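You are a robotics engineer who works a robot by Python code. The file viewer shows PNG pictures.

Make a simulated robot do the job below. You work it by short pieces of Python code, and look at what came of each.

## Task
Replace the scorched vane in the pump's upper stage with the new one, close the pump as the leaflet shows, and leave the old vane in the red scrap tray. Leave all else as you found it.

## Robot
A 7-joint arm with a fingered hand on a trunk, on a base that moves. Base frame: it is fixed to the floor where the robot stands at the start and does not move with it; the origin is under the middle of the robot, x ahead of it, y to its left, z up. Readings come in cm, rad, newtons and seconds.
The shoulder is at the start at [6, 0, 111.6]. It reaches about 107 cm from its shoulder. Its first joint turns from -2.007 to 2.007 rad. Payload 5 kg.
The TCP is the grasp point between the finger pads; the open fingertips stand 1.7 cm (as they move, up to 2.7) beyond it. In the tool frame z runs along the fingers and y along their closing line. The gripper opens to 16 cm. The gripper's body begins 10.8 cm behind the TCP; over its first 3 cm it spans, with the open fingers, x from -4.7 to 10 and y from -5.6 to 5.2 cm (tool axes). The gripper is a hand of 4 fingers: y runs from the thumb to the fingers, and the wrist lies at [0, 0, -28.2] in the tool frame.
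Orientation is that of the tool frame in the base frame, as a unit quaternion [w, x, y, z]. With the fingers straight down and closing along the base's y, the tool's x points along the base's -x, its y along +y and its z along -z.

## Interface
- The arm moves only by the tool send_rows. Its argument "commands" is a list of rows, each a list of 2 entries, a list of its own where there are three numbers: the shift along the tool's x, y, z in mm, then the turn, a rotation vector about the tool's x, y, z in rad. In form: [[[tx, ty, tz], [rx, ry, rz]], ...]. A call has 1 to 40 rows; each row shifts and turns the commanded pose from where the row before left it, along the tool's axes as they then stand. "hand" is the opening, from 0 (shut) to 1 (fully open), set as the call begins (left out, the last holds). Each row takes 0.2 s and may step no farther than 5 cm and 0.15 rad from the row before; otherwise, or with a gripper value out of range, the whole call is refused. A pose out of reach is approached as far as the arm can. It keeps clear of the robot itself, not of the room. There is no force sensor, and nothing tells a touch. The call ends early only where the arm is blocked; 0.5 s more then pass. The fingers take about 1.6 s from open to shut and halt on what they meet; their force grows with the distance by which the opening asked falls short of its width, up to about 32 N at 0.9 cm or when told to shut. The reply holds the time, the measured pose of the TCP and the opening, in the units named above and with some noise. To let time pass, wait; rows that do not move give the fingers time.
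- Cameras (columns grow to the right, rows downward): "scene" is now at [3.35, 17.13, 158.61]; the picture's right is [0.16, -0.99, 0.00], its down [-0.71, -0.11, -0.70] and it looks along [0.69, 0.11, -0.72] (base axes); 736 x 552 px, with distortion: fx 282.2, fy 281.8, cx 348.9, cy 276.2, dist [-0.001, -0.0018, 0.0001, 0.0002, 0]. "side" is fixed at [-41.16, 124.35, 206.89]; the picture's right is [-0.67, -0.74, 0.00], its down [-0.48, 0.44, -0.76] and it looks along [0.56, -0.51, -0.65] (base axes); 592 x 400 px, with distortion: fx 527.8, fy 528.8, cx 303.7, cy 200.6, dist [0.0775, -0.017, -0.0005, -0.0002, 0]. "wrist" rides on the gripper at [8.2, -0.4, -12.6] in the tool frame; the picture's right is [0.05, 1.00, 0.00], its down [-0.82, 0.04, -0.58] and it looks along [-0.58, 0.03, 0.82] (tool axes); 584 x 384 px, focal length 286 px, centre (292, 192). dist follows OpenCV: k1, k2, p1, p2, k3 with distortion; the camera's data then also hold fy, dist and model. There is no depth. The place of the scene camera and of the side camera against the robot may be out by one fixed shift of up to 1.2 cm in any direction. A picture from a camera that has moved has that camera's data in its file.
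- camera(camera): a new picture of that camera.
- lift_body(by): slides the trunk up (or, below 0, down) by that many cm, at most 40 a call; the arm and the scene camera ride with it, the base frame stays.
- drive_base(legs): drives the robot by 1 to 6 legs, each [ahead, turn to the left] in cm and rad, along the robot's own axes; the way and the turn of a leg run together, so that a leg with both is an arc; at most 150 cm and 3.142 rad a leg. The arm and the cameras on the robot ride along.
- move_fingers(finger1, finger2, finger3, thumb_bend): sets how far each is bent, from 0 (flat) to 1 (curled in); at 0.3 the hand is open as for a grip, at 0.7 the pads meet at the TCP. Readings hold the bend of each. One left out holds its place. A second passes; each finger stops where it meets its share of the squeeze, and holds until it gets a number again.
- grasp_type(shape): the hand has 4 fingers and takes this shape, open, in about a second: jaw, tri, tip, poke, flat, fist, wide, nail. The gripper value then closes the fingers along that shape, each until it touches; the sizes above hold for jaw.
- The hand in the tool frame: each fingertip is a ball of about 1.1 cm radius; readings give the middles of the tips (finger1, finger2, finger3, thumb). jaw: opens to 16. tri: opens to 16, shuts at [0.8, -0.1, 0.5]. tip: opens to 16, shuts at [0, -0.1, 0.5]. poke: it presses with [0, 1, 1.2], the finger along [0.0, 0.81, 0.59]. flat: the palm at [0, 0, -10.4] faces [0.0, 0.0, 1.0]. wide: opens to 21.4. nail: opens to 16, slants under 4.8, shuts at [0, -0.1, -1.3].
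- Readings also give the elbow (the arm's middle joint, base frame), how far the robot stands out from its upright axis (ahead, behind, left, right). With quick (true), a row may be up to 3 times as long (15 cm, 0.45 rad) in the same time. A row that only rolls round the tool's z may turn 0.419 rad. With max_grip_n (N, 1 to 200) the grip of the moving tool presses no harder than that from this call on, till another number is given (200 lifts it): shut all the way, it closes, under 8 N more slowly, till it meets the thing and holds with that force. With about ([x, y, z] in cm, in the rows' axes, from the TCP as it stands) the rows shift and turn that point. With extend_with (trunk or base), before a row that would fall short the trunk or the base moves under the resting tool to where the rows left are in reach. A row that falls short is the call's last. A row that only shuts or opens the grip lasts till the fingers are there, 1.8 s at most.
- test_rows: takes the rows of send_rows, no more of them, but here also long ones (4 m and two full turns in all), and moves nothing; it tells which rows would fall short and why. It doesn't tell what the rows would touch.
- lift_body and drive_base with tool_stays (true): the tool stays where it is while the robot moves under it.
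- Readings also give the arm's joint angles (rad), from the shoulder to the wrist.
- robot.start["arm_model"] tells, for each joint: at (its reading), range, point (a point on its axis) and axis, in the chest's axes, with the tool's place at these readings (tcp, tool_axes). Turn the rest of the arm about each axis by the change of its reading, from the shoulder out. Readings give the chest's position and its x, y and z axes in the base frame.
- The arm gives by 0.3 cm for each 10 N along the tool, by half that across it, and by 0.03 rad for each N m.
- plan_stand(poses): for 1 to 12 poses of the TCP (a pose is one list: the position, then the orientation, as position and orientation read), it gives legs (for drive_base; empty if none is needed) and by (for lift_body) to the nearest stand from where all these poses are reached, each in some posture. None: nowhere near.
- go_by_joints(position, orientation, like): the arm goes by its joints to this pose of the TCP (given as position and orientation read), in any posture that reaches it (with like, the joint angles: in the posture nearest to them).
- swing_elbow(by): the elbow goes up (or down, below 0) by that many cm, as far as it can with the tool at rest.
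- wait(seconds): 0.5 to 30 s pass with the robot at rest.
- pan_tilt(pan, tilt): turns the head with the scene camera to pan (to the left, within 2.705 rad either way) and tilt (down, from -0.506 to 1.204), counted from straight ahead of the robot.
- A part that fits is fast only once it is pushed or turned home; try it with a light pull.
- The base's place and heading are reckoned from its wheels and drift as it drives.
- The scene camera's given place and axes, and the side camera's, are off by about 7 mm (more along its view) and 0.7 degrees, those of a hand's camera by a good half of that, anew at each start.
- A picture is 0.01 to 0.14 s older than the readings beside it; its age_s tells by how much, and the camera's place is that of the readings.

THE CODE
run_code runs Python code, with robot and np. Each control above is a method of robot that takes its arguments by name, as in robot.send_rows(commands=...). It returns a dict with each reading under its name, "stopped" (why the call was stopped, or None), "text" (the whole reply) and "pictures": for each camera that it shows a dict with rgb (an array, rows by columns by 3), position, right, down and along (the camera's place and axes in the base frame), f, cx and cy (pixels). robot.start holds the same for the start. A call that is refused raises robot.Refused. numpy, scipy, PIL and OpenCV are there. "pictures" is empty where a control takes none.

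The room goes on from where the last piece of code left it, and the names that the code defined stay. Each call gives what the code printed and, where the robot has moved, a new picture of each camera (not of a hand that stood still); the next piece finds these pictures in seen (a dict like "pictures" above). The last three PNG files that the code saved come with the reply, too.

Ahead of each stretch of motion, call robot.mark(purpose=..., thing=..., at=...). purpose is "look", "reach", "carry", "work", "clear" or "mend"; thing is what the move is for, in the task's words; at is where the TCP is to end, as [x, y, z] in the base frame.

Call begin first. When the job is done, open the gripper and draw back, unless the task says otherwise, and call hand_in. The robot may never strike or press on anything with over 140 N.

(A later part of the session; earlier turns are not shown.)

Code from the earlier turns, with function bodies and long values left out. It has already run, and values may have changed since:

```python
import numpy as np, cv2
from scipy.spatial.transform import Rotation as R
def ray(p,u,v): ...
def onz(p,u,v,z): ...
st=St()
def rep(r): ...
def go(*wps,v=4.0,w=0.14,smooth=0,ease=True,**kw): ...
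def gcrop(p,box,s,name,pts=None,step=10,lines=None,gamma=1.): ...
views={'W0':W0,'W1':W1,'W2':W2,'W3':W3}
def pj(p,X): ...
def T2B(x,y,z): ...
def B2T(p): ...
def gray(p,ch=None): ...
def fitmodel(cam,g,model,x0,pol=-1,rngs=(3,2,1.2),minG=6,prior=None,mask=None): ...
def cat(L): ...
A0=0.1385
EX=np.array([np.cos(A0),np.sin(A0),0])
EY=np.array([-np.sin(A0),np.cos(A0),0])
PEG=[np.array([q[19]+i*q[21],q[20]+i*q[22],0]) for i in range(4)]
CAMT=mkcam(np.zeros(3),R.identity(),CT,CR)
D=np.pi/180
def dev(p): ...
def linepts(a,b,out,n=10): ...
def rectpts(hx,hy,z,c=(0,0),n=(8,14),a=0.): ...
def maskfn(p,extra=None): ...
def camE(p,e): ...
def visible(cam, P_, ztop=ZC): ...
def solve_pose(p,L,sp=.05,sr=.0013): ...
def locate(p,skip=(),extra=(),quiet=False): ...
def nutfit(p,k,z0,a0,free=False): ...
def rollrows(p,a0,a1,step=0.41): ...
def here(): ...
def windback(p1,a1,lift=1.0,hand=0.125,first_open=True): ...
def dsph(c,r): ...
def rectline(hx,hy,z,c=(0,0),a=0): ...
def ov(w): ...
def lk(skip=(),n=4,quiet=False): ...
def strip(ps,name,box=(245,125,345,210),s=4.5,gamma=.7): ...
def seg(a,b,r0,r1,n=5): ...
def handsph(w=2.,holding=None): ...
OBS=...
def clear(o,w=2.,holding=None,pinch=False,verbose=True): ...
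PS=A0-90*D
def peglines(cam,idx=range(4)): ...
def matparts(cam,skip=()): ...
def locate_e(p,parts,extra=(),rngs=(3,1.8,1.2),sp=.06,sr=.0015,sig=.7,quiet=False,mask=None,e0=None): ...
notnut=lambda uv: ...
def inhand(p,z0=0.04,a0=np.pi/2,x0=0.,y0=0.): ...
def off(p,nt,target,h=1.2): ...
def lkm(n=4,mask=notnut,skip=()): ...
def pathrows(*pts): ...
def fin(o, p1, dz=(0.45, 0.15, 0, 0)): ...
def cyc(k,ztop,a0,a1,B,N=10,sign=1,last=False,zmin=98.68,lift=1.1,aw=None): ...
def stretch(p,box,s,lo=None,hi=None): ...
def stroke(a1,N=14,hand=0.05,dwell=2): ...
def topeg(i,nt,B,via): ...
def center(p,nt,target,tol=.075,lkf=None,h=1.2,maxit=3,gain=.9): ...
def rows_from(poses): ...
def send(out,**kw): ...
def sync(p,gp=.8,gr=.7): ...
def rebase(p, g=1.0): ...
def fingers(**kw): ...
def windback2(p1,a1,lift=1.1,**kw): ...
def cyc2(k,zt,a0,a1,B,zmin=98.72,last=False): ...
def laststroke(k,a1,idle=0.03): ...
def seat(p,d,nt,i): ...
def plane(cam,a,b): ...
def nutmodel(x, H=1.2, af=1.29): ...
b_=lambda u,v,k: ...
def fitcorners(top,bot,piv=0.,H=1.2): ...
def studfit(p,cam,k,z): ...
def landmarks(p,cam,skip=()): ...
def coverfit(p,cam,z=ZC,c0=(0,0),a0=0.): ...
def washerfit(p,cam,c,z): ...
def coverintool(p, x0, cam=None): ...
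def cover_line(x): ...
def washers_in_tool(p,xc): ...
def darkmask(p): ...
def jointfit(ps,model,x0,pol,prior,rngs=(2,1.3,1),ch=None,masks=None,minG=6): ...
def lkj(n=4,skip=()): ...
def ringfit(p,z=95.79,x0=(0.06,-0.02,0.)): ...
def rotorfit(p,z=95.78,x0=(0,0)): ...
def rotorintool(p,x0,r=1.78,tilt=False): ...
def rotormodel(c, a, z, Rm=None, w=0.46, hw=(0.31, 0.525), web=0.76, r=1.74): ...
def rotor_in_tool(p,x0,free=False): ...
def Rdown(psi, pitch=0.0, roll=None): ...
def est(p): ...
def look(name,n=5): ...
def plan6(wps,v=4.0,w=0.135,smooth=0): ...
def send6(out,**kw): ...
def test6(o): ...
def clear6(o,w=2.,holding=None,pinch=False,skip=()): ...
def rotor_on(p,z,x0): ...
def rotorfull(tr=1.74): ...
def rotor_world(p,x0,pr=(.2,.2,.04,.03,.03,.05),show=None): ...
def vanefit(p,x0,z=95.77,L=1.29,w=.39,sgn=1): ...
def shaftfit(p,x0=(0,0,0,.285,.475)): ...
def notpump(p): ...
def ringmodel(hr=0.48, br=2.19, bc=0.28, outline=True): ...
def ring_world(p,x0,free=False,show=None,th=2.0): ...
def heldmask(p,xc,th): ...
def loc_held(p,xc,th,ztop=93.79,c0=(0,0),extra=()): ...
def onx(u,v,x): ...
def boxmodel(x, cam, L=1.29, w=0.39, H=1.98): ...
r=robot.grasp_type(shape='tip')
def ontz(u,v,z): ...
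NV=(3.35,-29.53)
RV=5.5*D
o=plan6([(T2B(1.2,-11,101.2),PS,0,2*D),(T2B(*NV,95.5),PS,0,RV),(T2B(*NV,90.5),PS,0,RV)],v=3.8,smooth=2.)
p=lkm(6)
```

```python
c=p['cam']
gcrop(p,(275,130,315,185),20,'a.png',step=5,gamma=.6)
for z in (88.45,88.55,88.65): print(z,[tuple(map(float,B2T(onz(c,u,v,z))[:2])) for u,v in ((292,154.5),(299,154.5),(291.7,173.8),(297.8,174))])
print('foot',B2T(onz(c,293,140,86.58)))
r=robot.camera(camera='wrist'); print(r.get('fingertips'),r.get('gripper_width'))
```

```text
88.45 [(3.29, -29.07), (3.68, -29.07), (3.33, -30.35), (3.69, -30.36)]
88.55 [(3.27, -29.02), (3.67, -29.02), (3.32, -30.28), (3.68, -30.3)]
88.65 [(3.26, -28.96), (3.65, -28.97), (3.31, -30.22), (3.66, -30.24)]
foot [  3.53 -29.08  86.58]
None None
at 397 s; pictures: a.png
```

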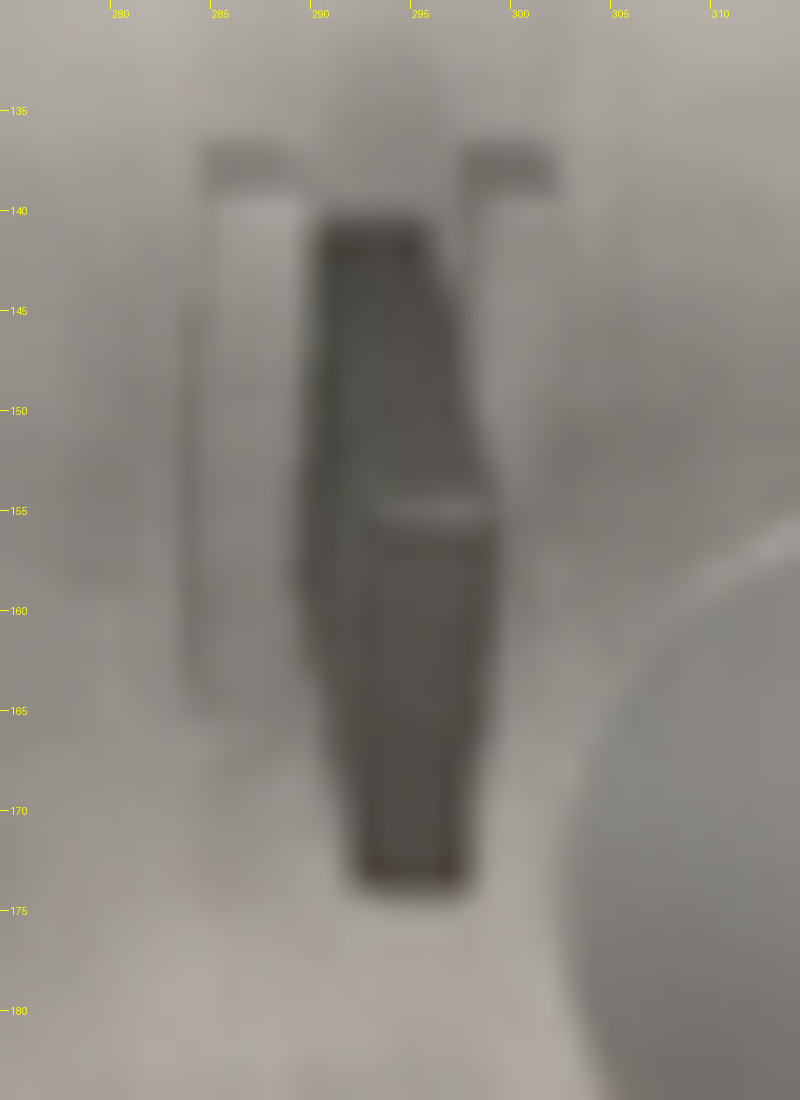

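```python
sync(p,.6)
NV=(3.42,-29.56)
send(pathrows(*[T2B(*NV,z) for z in (90.2,89.9,89.7)]))
p=lkm(6); print(st.last['fingertips'])
def vanetop(p,x0,z):
    def mdl(x):
        ey=-np.sin(x[2])*EX+np.cos(x[2])*EY; ex=np.cos(x[2])*EX+np.sin(x[2])*EY; c=T2B(x[0],x[1],z); up=np.array([0,0,1.]); L=1.28;w=.38
        return cat([linepts(c+w/2*ex-L/2*ey,c+w/2*ex+L/2*ey,ex,10),linepts(c-L/2*ey-w/2*ex,c-L/2*ey+w/2*ex,-ey,4),linepts(c-w/2*ex-L/2*ey,c-w/2*ex-L/2*ey-1.2*up,-ex,6),linepts(c+w/2*ex+L/2*ey,c+w/2*ex+L/2*ey-1.2*up,ex,6)])
    x,i=fitmodel(p['cam'],gray(p),mdl,list(x0),pol=1,rngs=(2,1.3,1),prior=[.2,.2,.05],minG=3); return x.round(3),i['n'],round(i['rms'],2)
print(vanetop(views['W137'],(3.5,-29.68,0),88.5),vanetop(p,(3.5,-29.68,0),88.5))
gcrop(p,(170,100,420,240),5,'a.png',step=20,gamma=.8)
```

```text
t 398.3 pos [64.55, 1.21, 89.71] err [ 0.03 -0.12  0.01] rot [-0.001 -0.003 -0.001] w 1.57 stop None
W138 tool [  3.49 -29.65  89.69] dev [ 0.08  -0.081 -0.012] [-0.6 -2.1 -1.7]
  loc_e n 52 / 69 med 0.18 shift [0.01  0.031 0.014] [-0.6 -0.3 -0.5] tool [  3.5  -29.62  89.7 ] dev [ 0.09  -0.05   0.003]
[[3.01, 12.24, -1.25], [0.03, 1.77, 0.63], [-2.96, 12.3, -1.17], [0.01, -2.08, 0.38]]
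(array([  3.532, -29.714,   0.008]), 26, 0.1) (array([  3.515, -29.716,   0.005]), 24, 0.13)
at 398 s; pictures: scene, wrist, side, a.png
```

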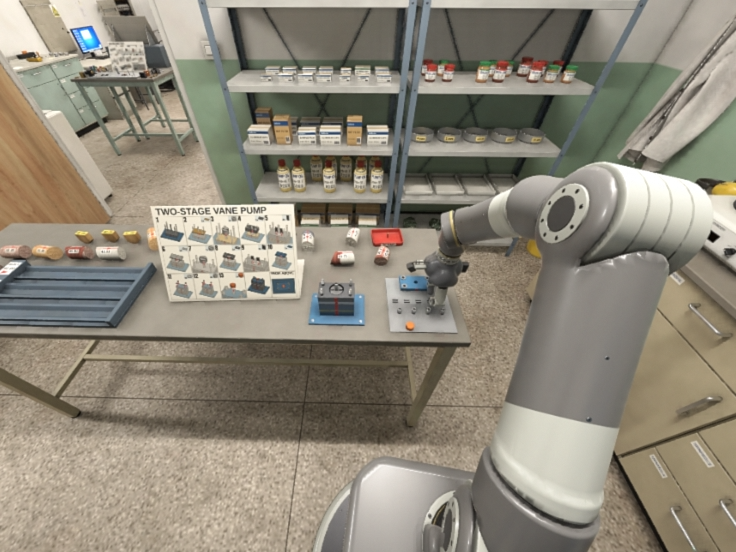

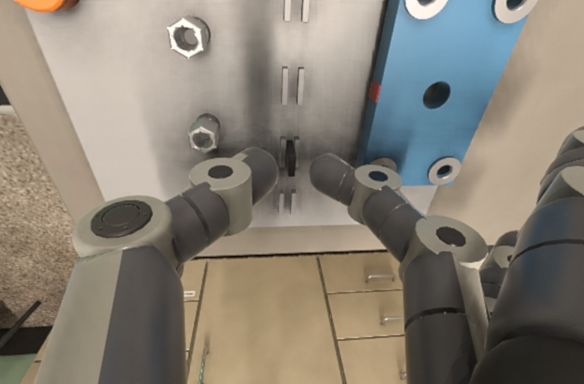

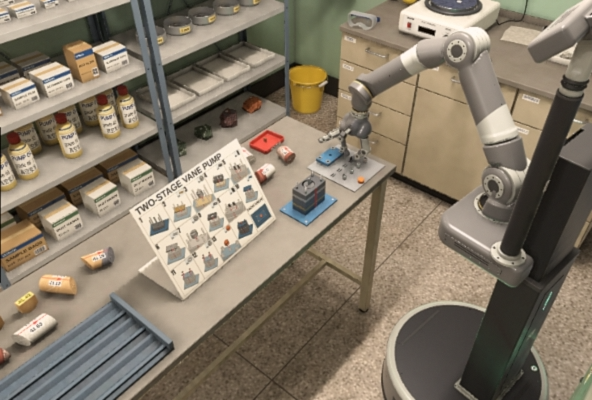

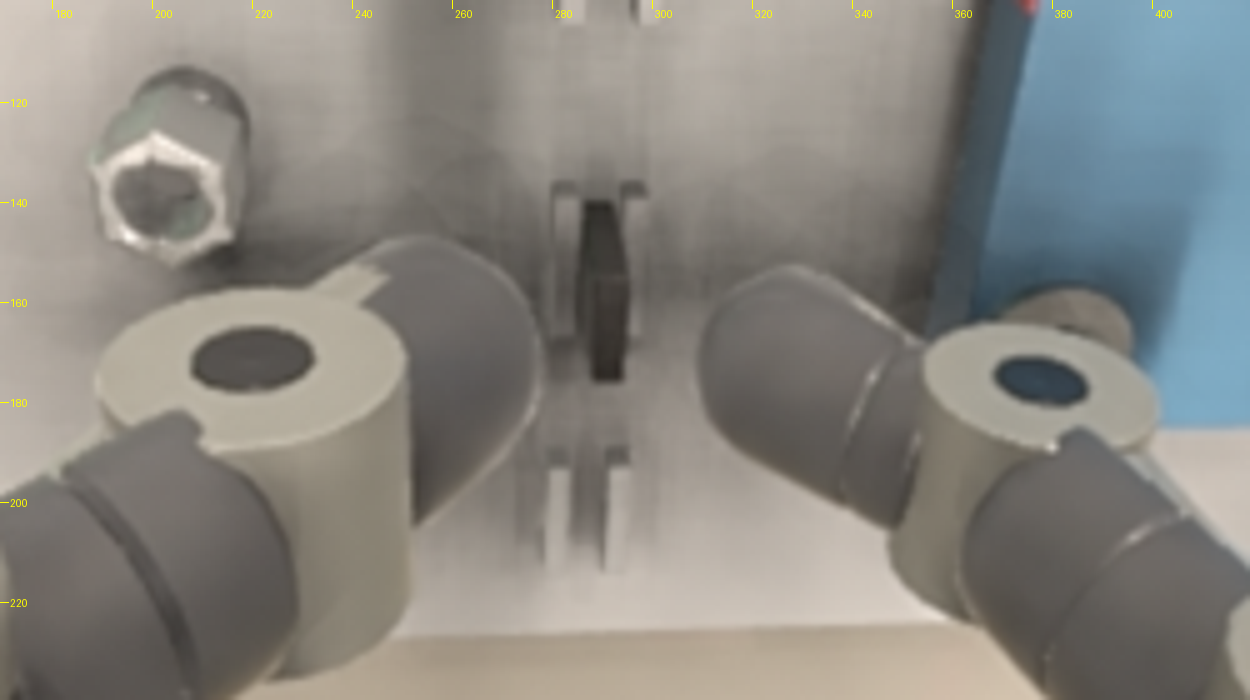

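```python
NV=(3.39,-29.55)
send(pathrows(*[T2B(*NV,z) for z in (89.2,88.85,88.68)]))
p=lkm(6); print(st.last['fingertips'],vanetop(p,(3.5,-29.7,0),88.5))
gcrop(p,(170,100,420,240),5,'a.png',step=20,gamma=.8)
```

```text
t 399.2 pos [64.6, 1.06, 88.85] err [ 0.12 -0.28  0.17] rot [-0.002 -0.002  0.   ] w 1.57 stop None
W139 tool [  3.44 -29.77  88.81] dev [ 0.08  -0.208  0.13 ] [-1.5 -1.1 -1.2]
  loc_e n 51 / 65 med 0.18 shift [ 0.028  0.032 -0.004] [-0.4 -0.1 -0.5] tool [  3.47 -29.74  88.81] dev [ 0.108 -0.176  0.126]
[[3.01, 12.24, -1.25], [0.03, 1.77, 0.63], [-3.0, 12.09, -1.25], [0.01, -2.08, 0.38]] (array([  3.527, -29.72 ,   0.001]), 23, 0.06)
at 399 s; pictures: scene, wrist, side, a.png
```

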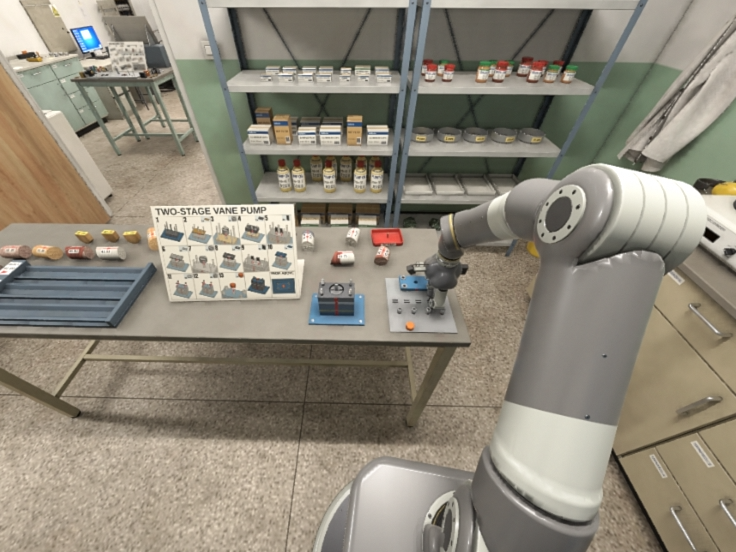

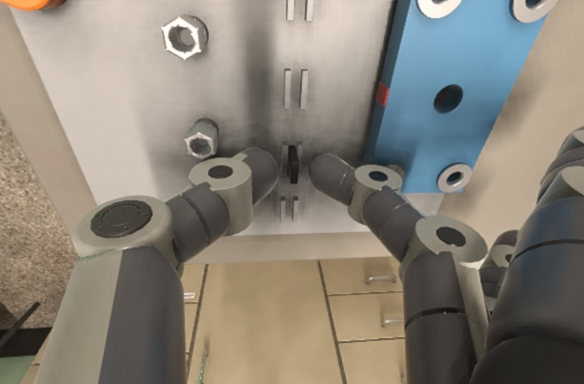

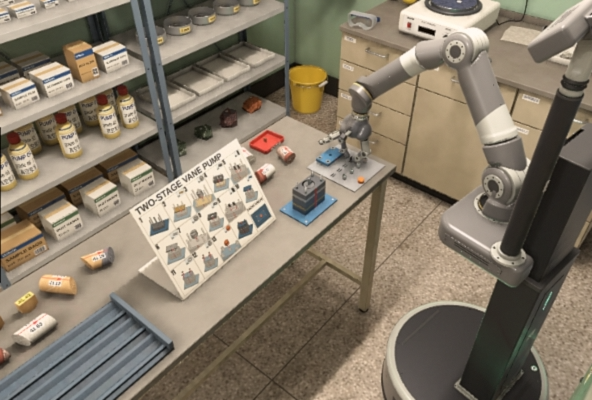

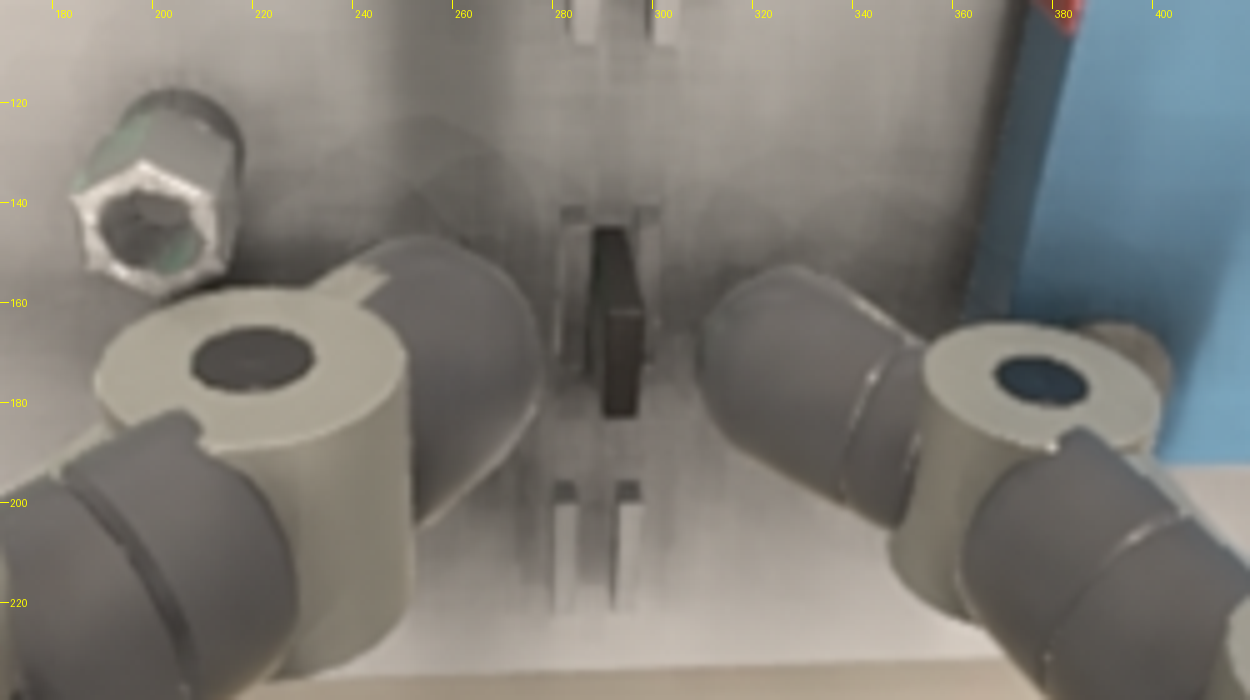

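```python
NV=(3.39,-29.46)
send(pathrows(T2B(*NV,88.6)))
p=lkm(6); print(st.last['fingertips'],vanetop(p,(3.5,-29.7,0),88.5))
```

```text
t 399.6 pos [64.62, 1.23, 88.77] err [ 0.15 -0.19  0.17] rot [-0.001 -0.003 -0.003] w 1.57 stop None
W140 tool [  3.46 -29.69  88.84] dev [ 0.1   -0.216  0.236] [-0.8 -2.1 -1.3]
  loc_e n 49 / 64 med 0.11 shift [ 0.017  0.049 -0.021] [-0.3 -0.1 -0.4] tool [  3.48 -29.64  88.82] dev [ 0.117 -0.167  0.215]
[[3.01, 12.24, -1.25], [0.03, 1.77, 0.63], [-3.0, 12.09, -1.25], [0.01, -2.08, 0.38]] (array([  3.532, -29.72 ,   0.006]), 23, 0.15)
at 400 s; pictures: scene, wrist, side
```

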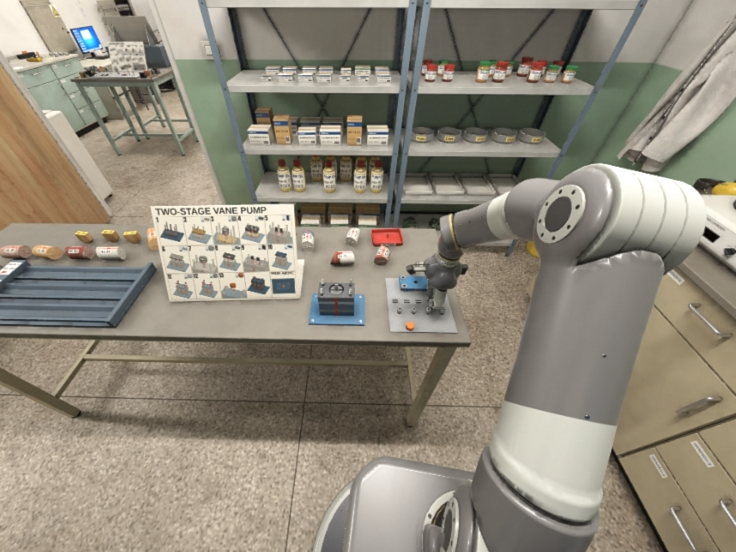

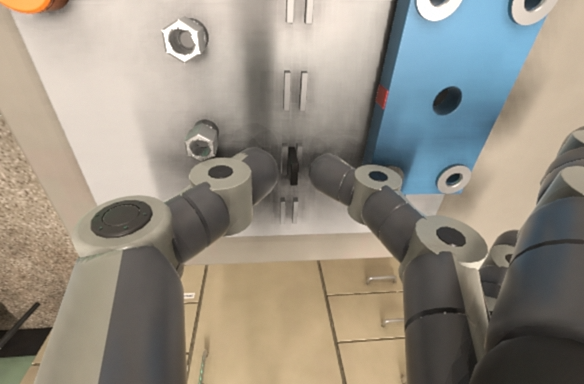

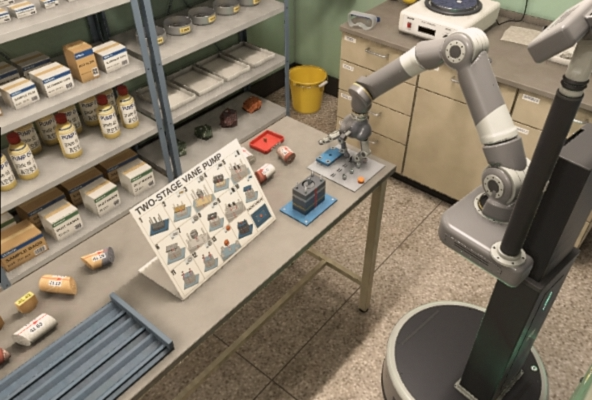

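```python
robot.mark(purpose='carry',thing='new vane',at=list(T2B(0,-1.5,97.5)))
send(pathrows(T2B(*NV,88.6),T2B(*NV,89.0),T2B(*NV,89.7),T2B(*NV,90.5),T2B(*NV,91.0)),hand=0.,max_grip_n=5)
p=lkm(8); print(st.last['fingertips'])
gcrop(p,(265,130,325,200),16,'a.png',step=5,gamma=.6)
gcrop(p,(130,20,460,280),3,'b.png',step=20,gamma=.8)
```

```text
t 401.5 pos [64.71, 1.37, 91.2] err [ 0.24 -0.05  0.2 ] rot [-0.001 -0.003 -0.003] w 0.01 stop None
W141 tool [  3.6  -29.58  91.18] dev [ 0.221 -0.095  0.18 ] [-1.2 -1.5 -1.8]
  loc_e n 59 / 72 med 0.18 shift [0.02  0.075 0.004] [ 0.   0.2 -0.6] tool [  3.63 -29.51  91.18] dev [ 0.241 -0.02   0.184]
[[3.03, 10.77, -0.15], [-0.02, 1.04, 0.67], [-3.03, 10.47, -0.06], [0.0, -1.28, 0.36]]
at 402 s; pictures: scene, wrist, side, a.png, b.png
```

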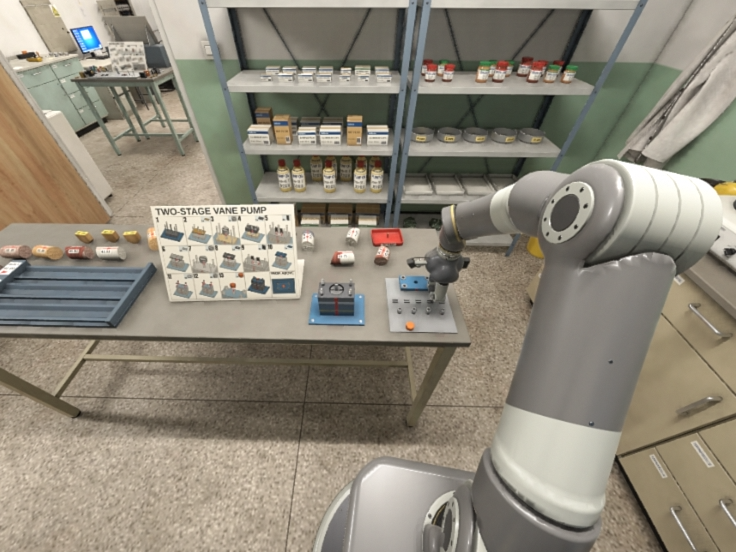

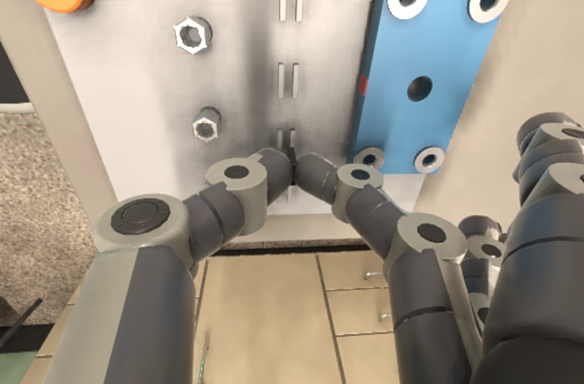

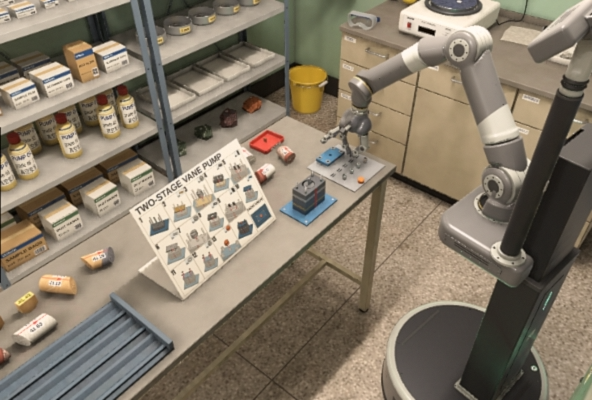

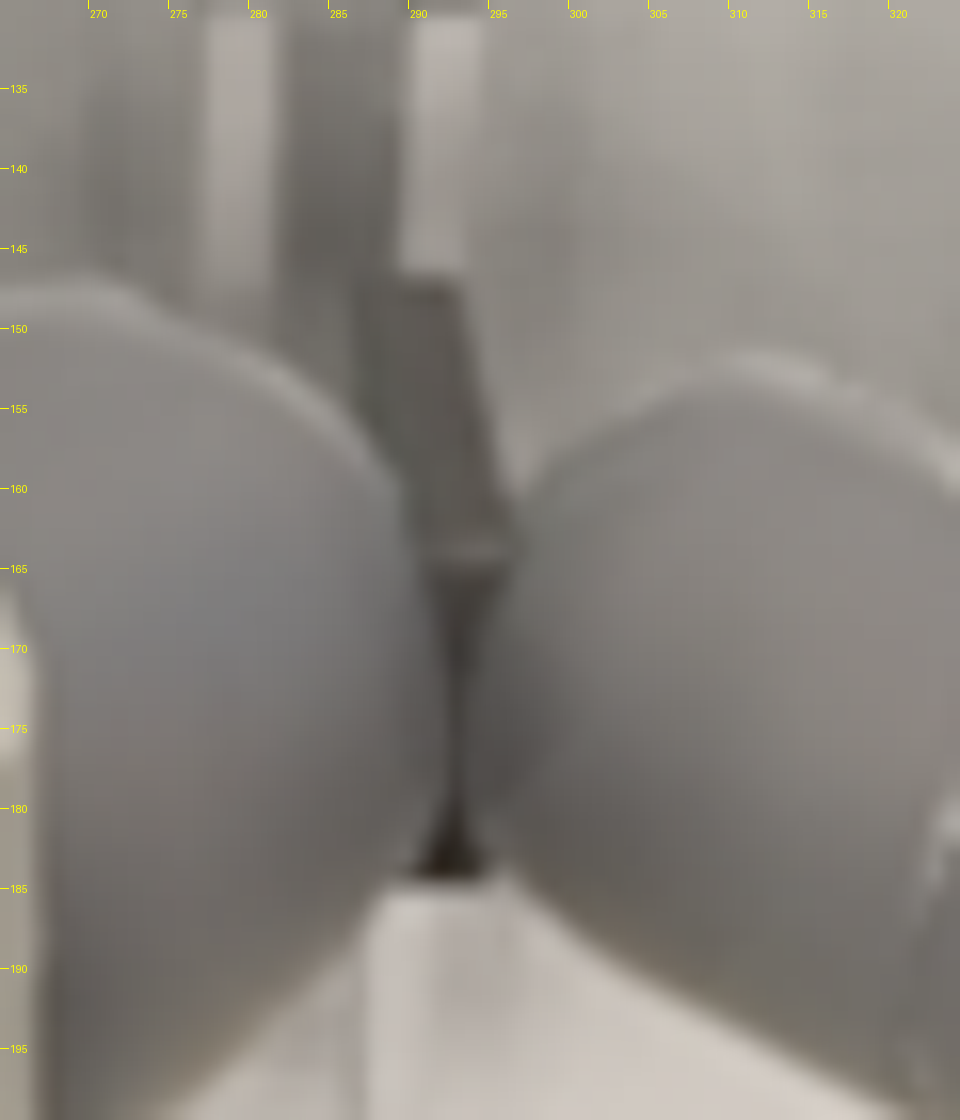

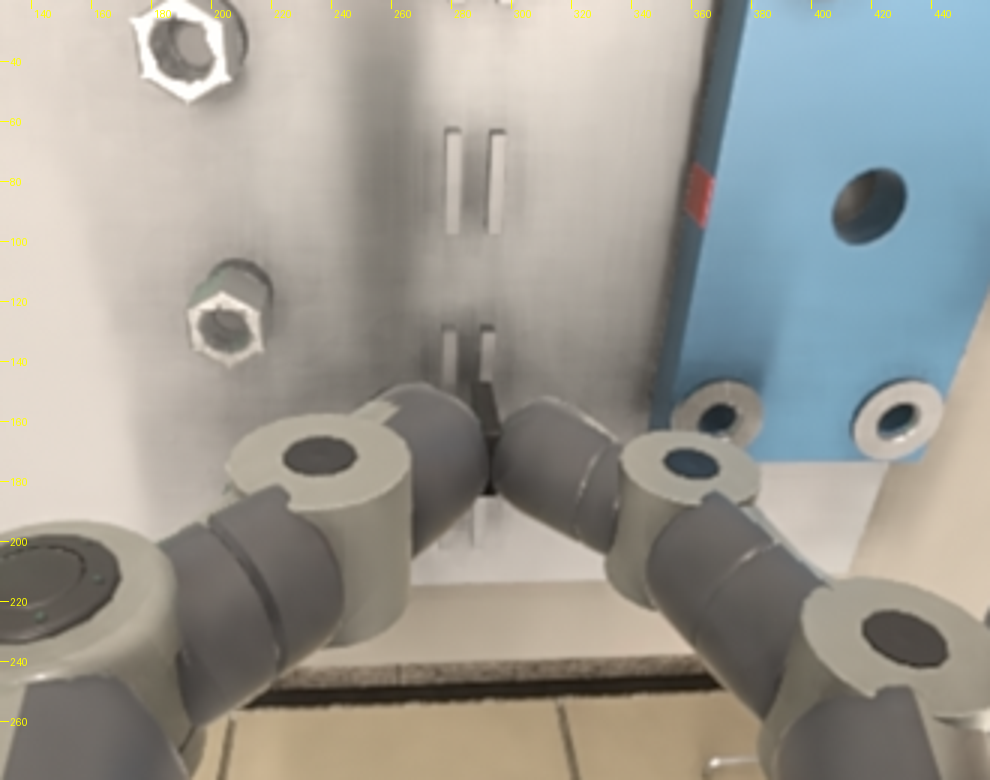

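```python
PV=A0+90*D
q=views['W140']; gcrop(q,(265,130,325,200),16,'a.png',step=5,gamma=.6)
o=plan6([(T2B(3.3,-28.5,99.5),PS+12*D,0,RV),(T2B(2.6,-23,101.8),PS+45*D,0,RV),(T2B(0.12,-1.6,101.8),PV,0,RV),(T2B(0.12,-1.5,99.0),PV,0,RV)],v=3.2,smooth=1.2)
clear6(o[:-3],.1,True,True); test6(o); print([(*map(float,B2T(a[:3])),round((a[3]-A0)/D)) for a in o])
```

```text
clear {'pump': 1.7, 'table': 2.6, 'vane': 0.9, 'cover': 1.4, 'nut1': 4.6, 'nut2': 1.8, 'nut3': 2.6}
27 every row is in reach
fingertips at the last pose, as now bent (base frame): [[47.2, 24.0, 100.4], [56.4, 28.4, 98.5], [46.7, 30.0, 100.1], [58.7, 28.7, 98.6]]
[(3.38, -29.3, 92.4, -88), (3.35, -29.0, 95.05, -84), (3.31, -28.65, 98.16, -80), (3.2, -27.69, 99.84, -73), (3.04, -26.43, 100.37, -66), (2.88, -25.16, 100.9, -58), (2.71, -23.9, 101.42, -50), (2.56, -22.66, 101.79, -43), (2.42, -21.46, 101.8, -35), (2.28, -20.26, 101.8, -28), (2.14, -19.06, 101.8, -20), (2.0, -17.86, 101.8, -13), (1.87, -16.66, 101.8, -5), (1.73, -15.46, 101.8, 3), (1.59, -14.26, 101.8, 10), (1.45, -13.06, 101.8, 18), (1.31, -11.86, 101.8, 25), (1.17, -10.66, 101.8, 33), (1.03, -9.46, 101.8, 40), (0.89, -8.26, 101.8, 48), (0.75, -7.06, 101.8, 56), (0.61, -5.86, 101.8, 63), (0.47, -4.66, 101.8, 71), (0.34, -3.46, 101.8, 78), (0.2, -2.26, 101.8, 86), (0.12, -1.55, 100.41, 90), (0.12, -1.5, 99.0, 90)]
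at 402 s; pictures: scene, wrist, side, a.png
```

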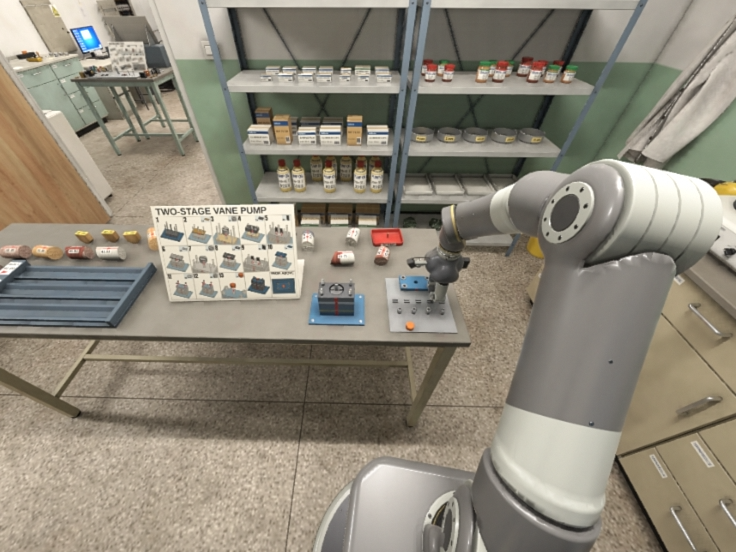

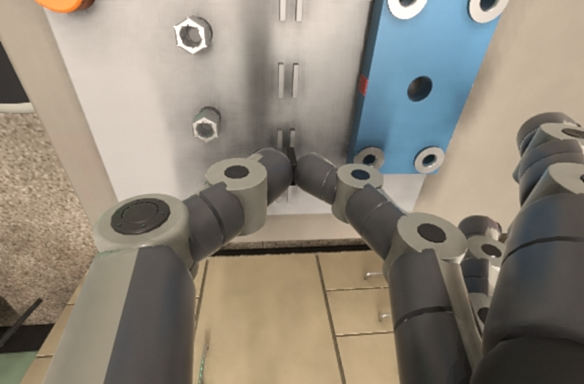

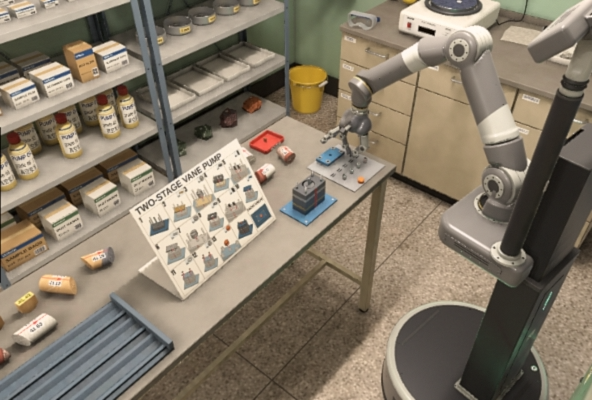

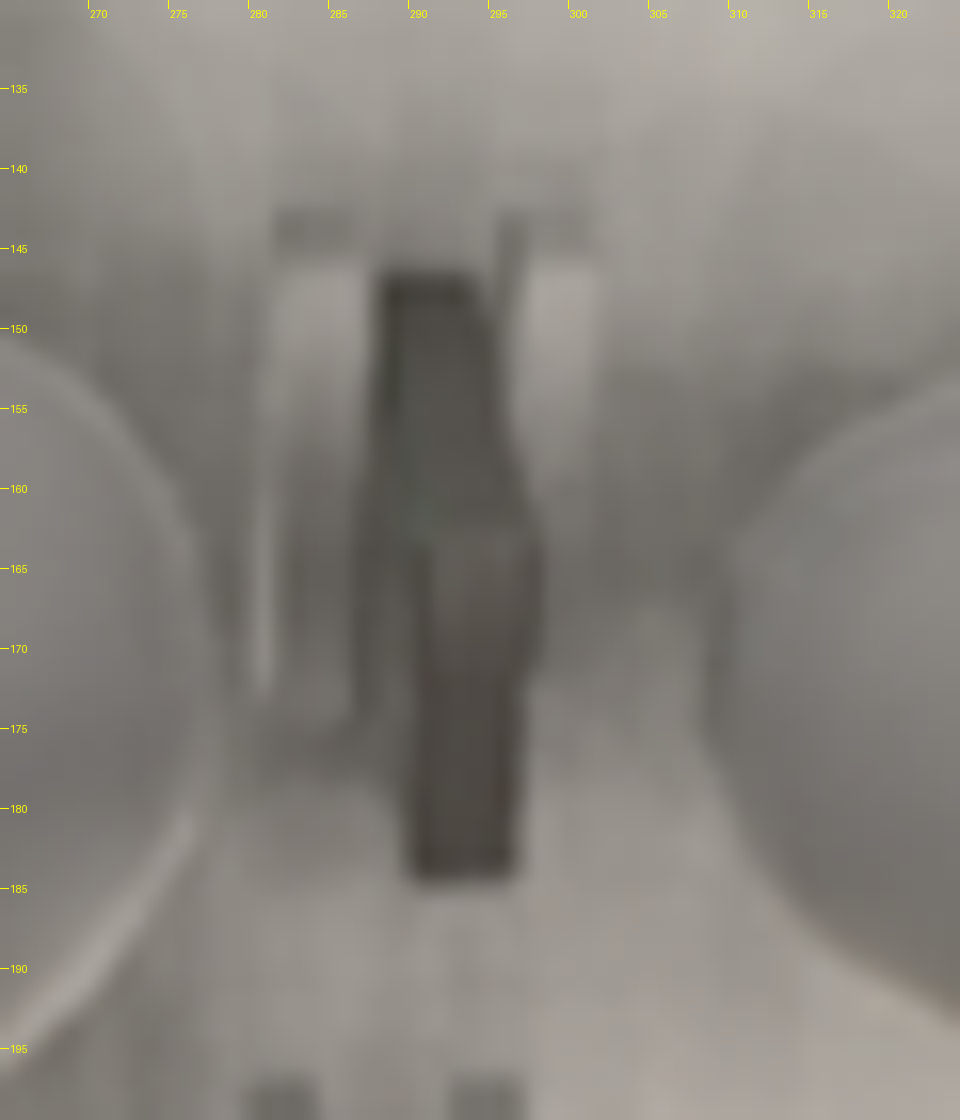

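```python
o=plan6([(T2B(3.3,-28.5,99.5),PS+12*D,0,RV),(T2B(2.6,-23,101.8),PS+45*D,0,RV),(T2B(0.12,-1.8,101.8),PV,0,RV),(T2B(0.12,-1.7,99.6),PV,0,RV)],v=3.2,smooth=1.2)
send6(o)
p=lk(n=10); print(st.last['fingertips'],st.last['joint angles'],st.last['elbow'])
gcrop(p,(200,0,400,260),4.5,'a.png',step=20,gamma=.8)
gcrop(p,(255,90,335,200),11,'b.png',step=5,gamma=.7)
```

```text
t 407.3 pos [57.59, 28.26, 99.74] err [ 0.19 -0.21  0.14] rot [-0.002  0.003  0.005] w 0.01 stop None
W142 tool [ 0.16 -1.9  99.61] dev [ 0.064 -0.197  0.005] [-2.2  2.1  3.3]
  loc ['bNR', 'bFR', 'sNL', 'sFL'] shift [ 0.03  -0.016  0.014] res 0.8 tool [ 0.18 -1.92 99.62] dev [ 0.095 -0.212  0.019]
[[2.98, 10.08, 0.14], [0.0, 1.04, 0.59], [-3.03, 10.03, 0.2], [0.0, -1.28, 0.36]] [0.086, 0.754, 0.897, 1.456, -0.99, 1.545, -2.873] [34.61, 0.51, 137.9]
at 407 s; pictures: scene, wrist, side, a.png, b.png
```

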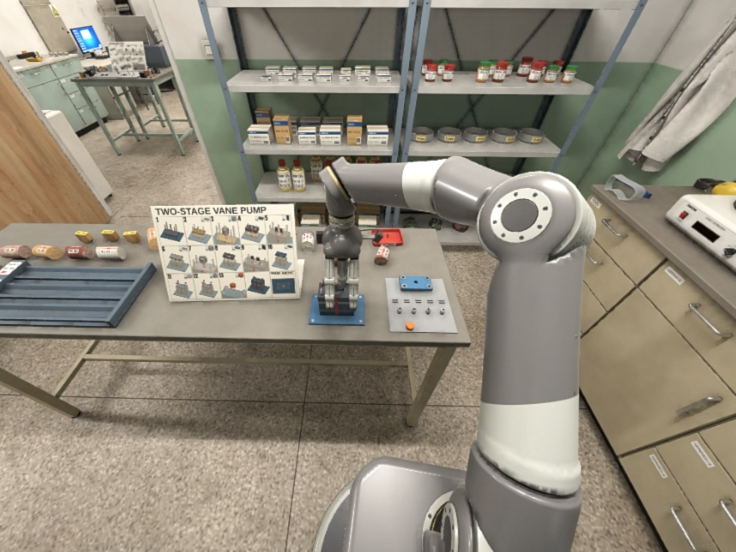

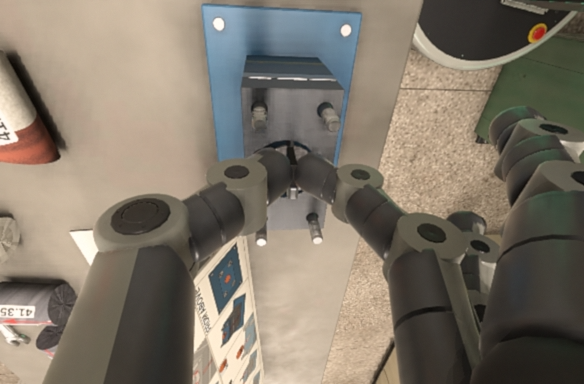

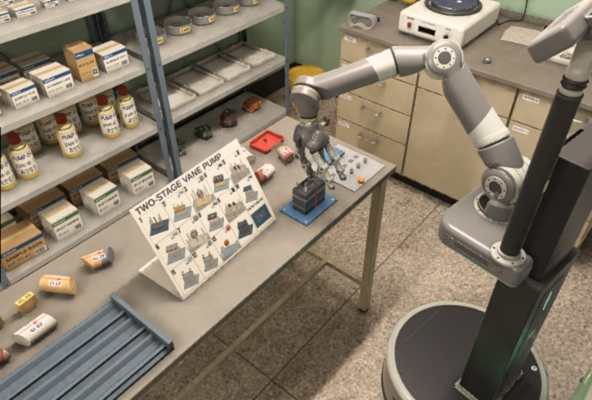

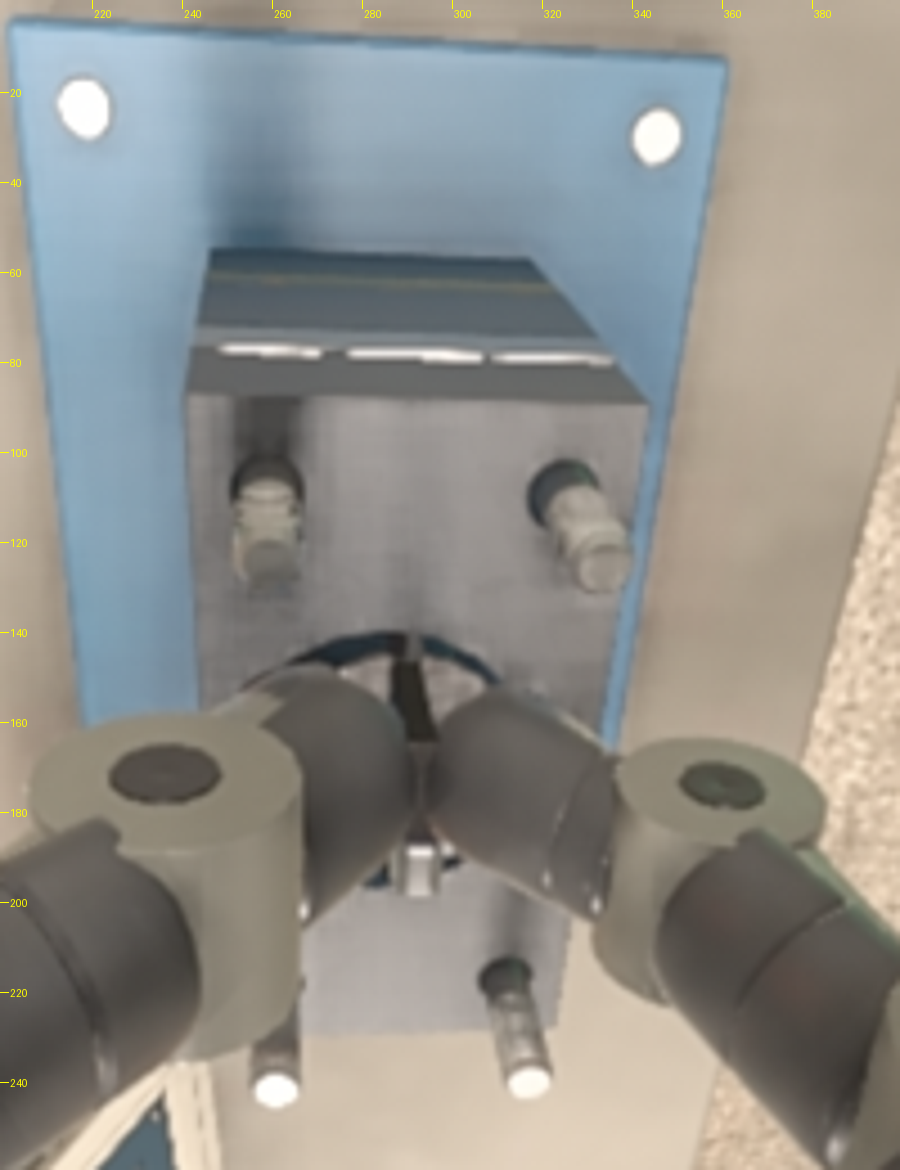

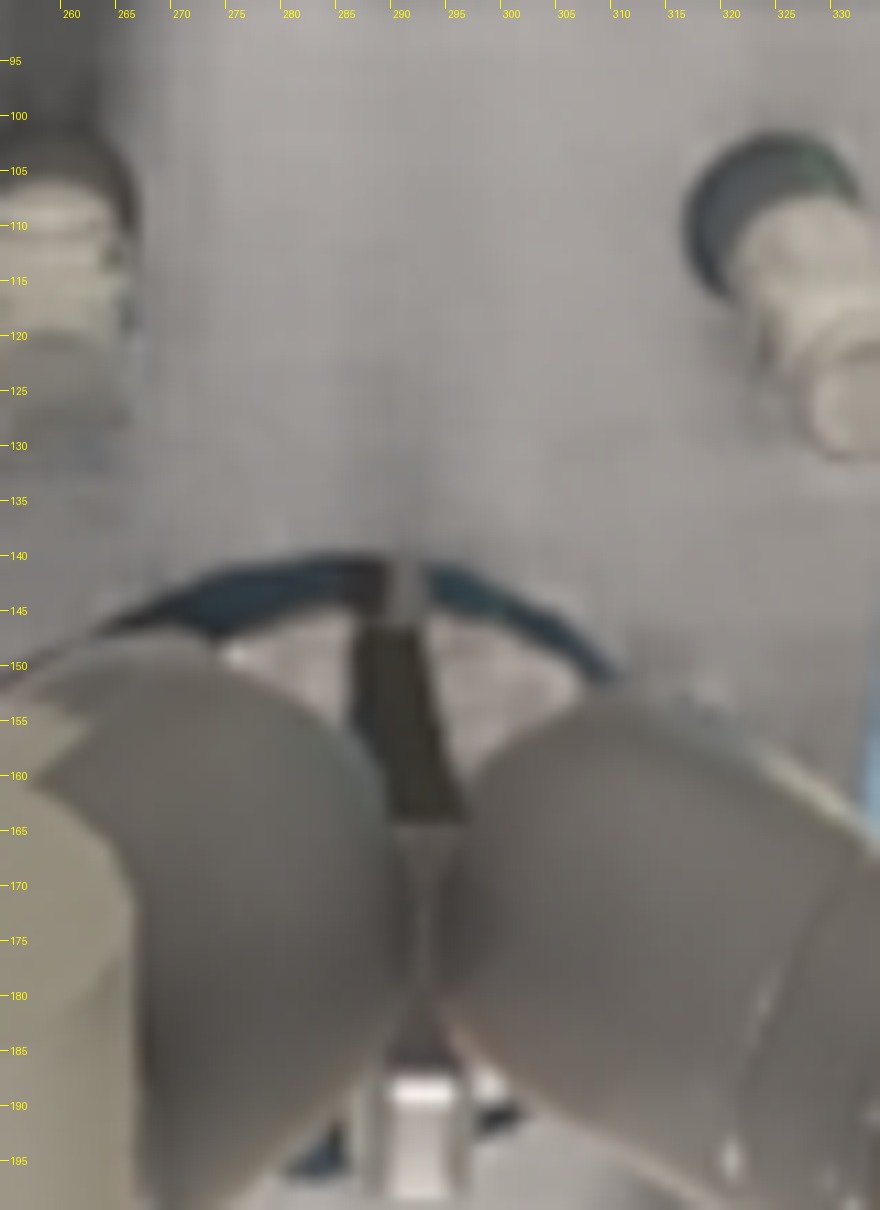

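```python
VL,VW,VH=1.29,.385,1.95
# the vane's pose in the tool while it stood on the mat
q=views['W140']
def vframe(x): return R.from_rotvec(x[3:6])   # tool frame; vane: x along its length, y across, z down from its top
def vpts(x,a,b,h): return vframe(x).apply([a*VL/2,b*VW/2,h*VH])+x[:3]
def vmodel(x,held=True):
    P=lambda a,b,h:vpts(x,a,b,h); E=vframe(x).apply(np.eye(3))
    L=[linepts(P(1,-1,1),P(1,1,1),E[2],5),linepts(P(1,1,.1),P(1,1,1),E[1],12),linepts(P(1,-1,1),P(.2,-1,1),-E[1],8),linepts(P(1,-.6,0),P(1,.6,0),-E[2],3),linepts(P(-1,-.6,0),P(-1,.6,0),-E[0],3)]
    if not held: L+=[linepts(P(1,1,0),P(-1,1,0),E[1],10),linepts(P(-1,-1,0),P(-1,-1,.5),-E[1],4)]; L.pop(2)
    return cat(L)
def vanetool(p,x0,prior,held=True,show=None):
    x,i=fitmodel(CAMT,gray(p),lambda x:vmodel(x,held),list(x0),pol=0,rngs=(1.5,1.1,.9),prior=prior,minG=2)
    print('vane in tool',x[:3].round(3),(x[3:]/D).round(2),'outer bottom',vpts(x,1,0,1).round(3),i['n'],i['N'],round(i['rms'],2))
    if show: gcrop(p,(275,135,315,195),16,show,step=5,gamma=.6,pts=list(pj(CAMT,vmodel(x,held)[0])))
    return x
Qi=q['Q'].inv(); c0=Qi.apply(T2B(3.53,-29.72,86.56+VH)-q['t']); Rv=Qi*R.from_matrix(np.stack([EY,EX,[0,0,-1]],1)); x0=np.r_[c0,Rv.as_rotvec()]; print(x0[:3].round(3),(x0[3:]/D).round(2))
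xs0=vanetool(q,x0,[.1,.1,.01,.004,.004,.03],held=False,show='a.png')
xv1=vanetool(views['W141'],xs0+[0,-.05,0,0,0,0],[.05,.1,.015,.03,.03,.012],show='b.png')
xv=vanetool(p,xv1,[.05,.1,.015,.03,.03,.012],show='c.png')
```

```text
[-0.078  0.017  0.308] [ 5.61  0.08 -0.09]
vane in tool [-0.089  0.014  0.31 ] [ 5.62 -0.01 -0.45] outer bottom [ 0.555 -0.182  2.25 ] 32 37 0.12
vane in tool [-0.089 -0.059  0.311] [ 5.4  -0.9  -0.56] outer bottom [ 0.525 -0.249  2.262] 27 31 0.05
vane in tool [-0.118 -0.064  0.31 ] [ 5.38 -0.13 -0.61] outer bottom [ 0.522 -0.254  2.252] 27 31 0.05
at 407 s; pictures: a.png, b.png, c.png
```

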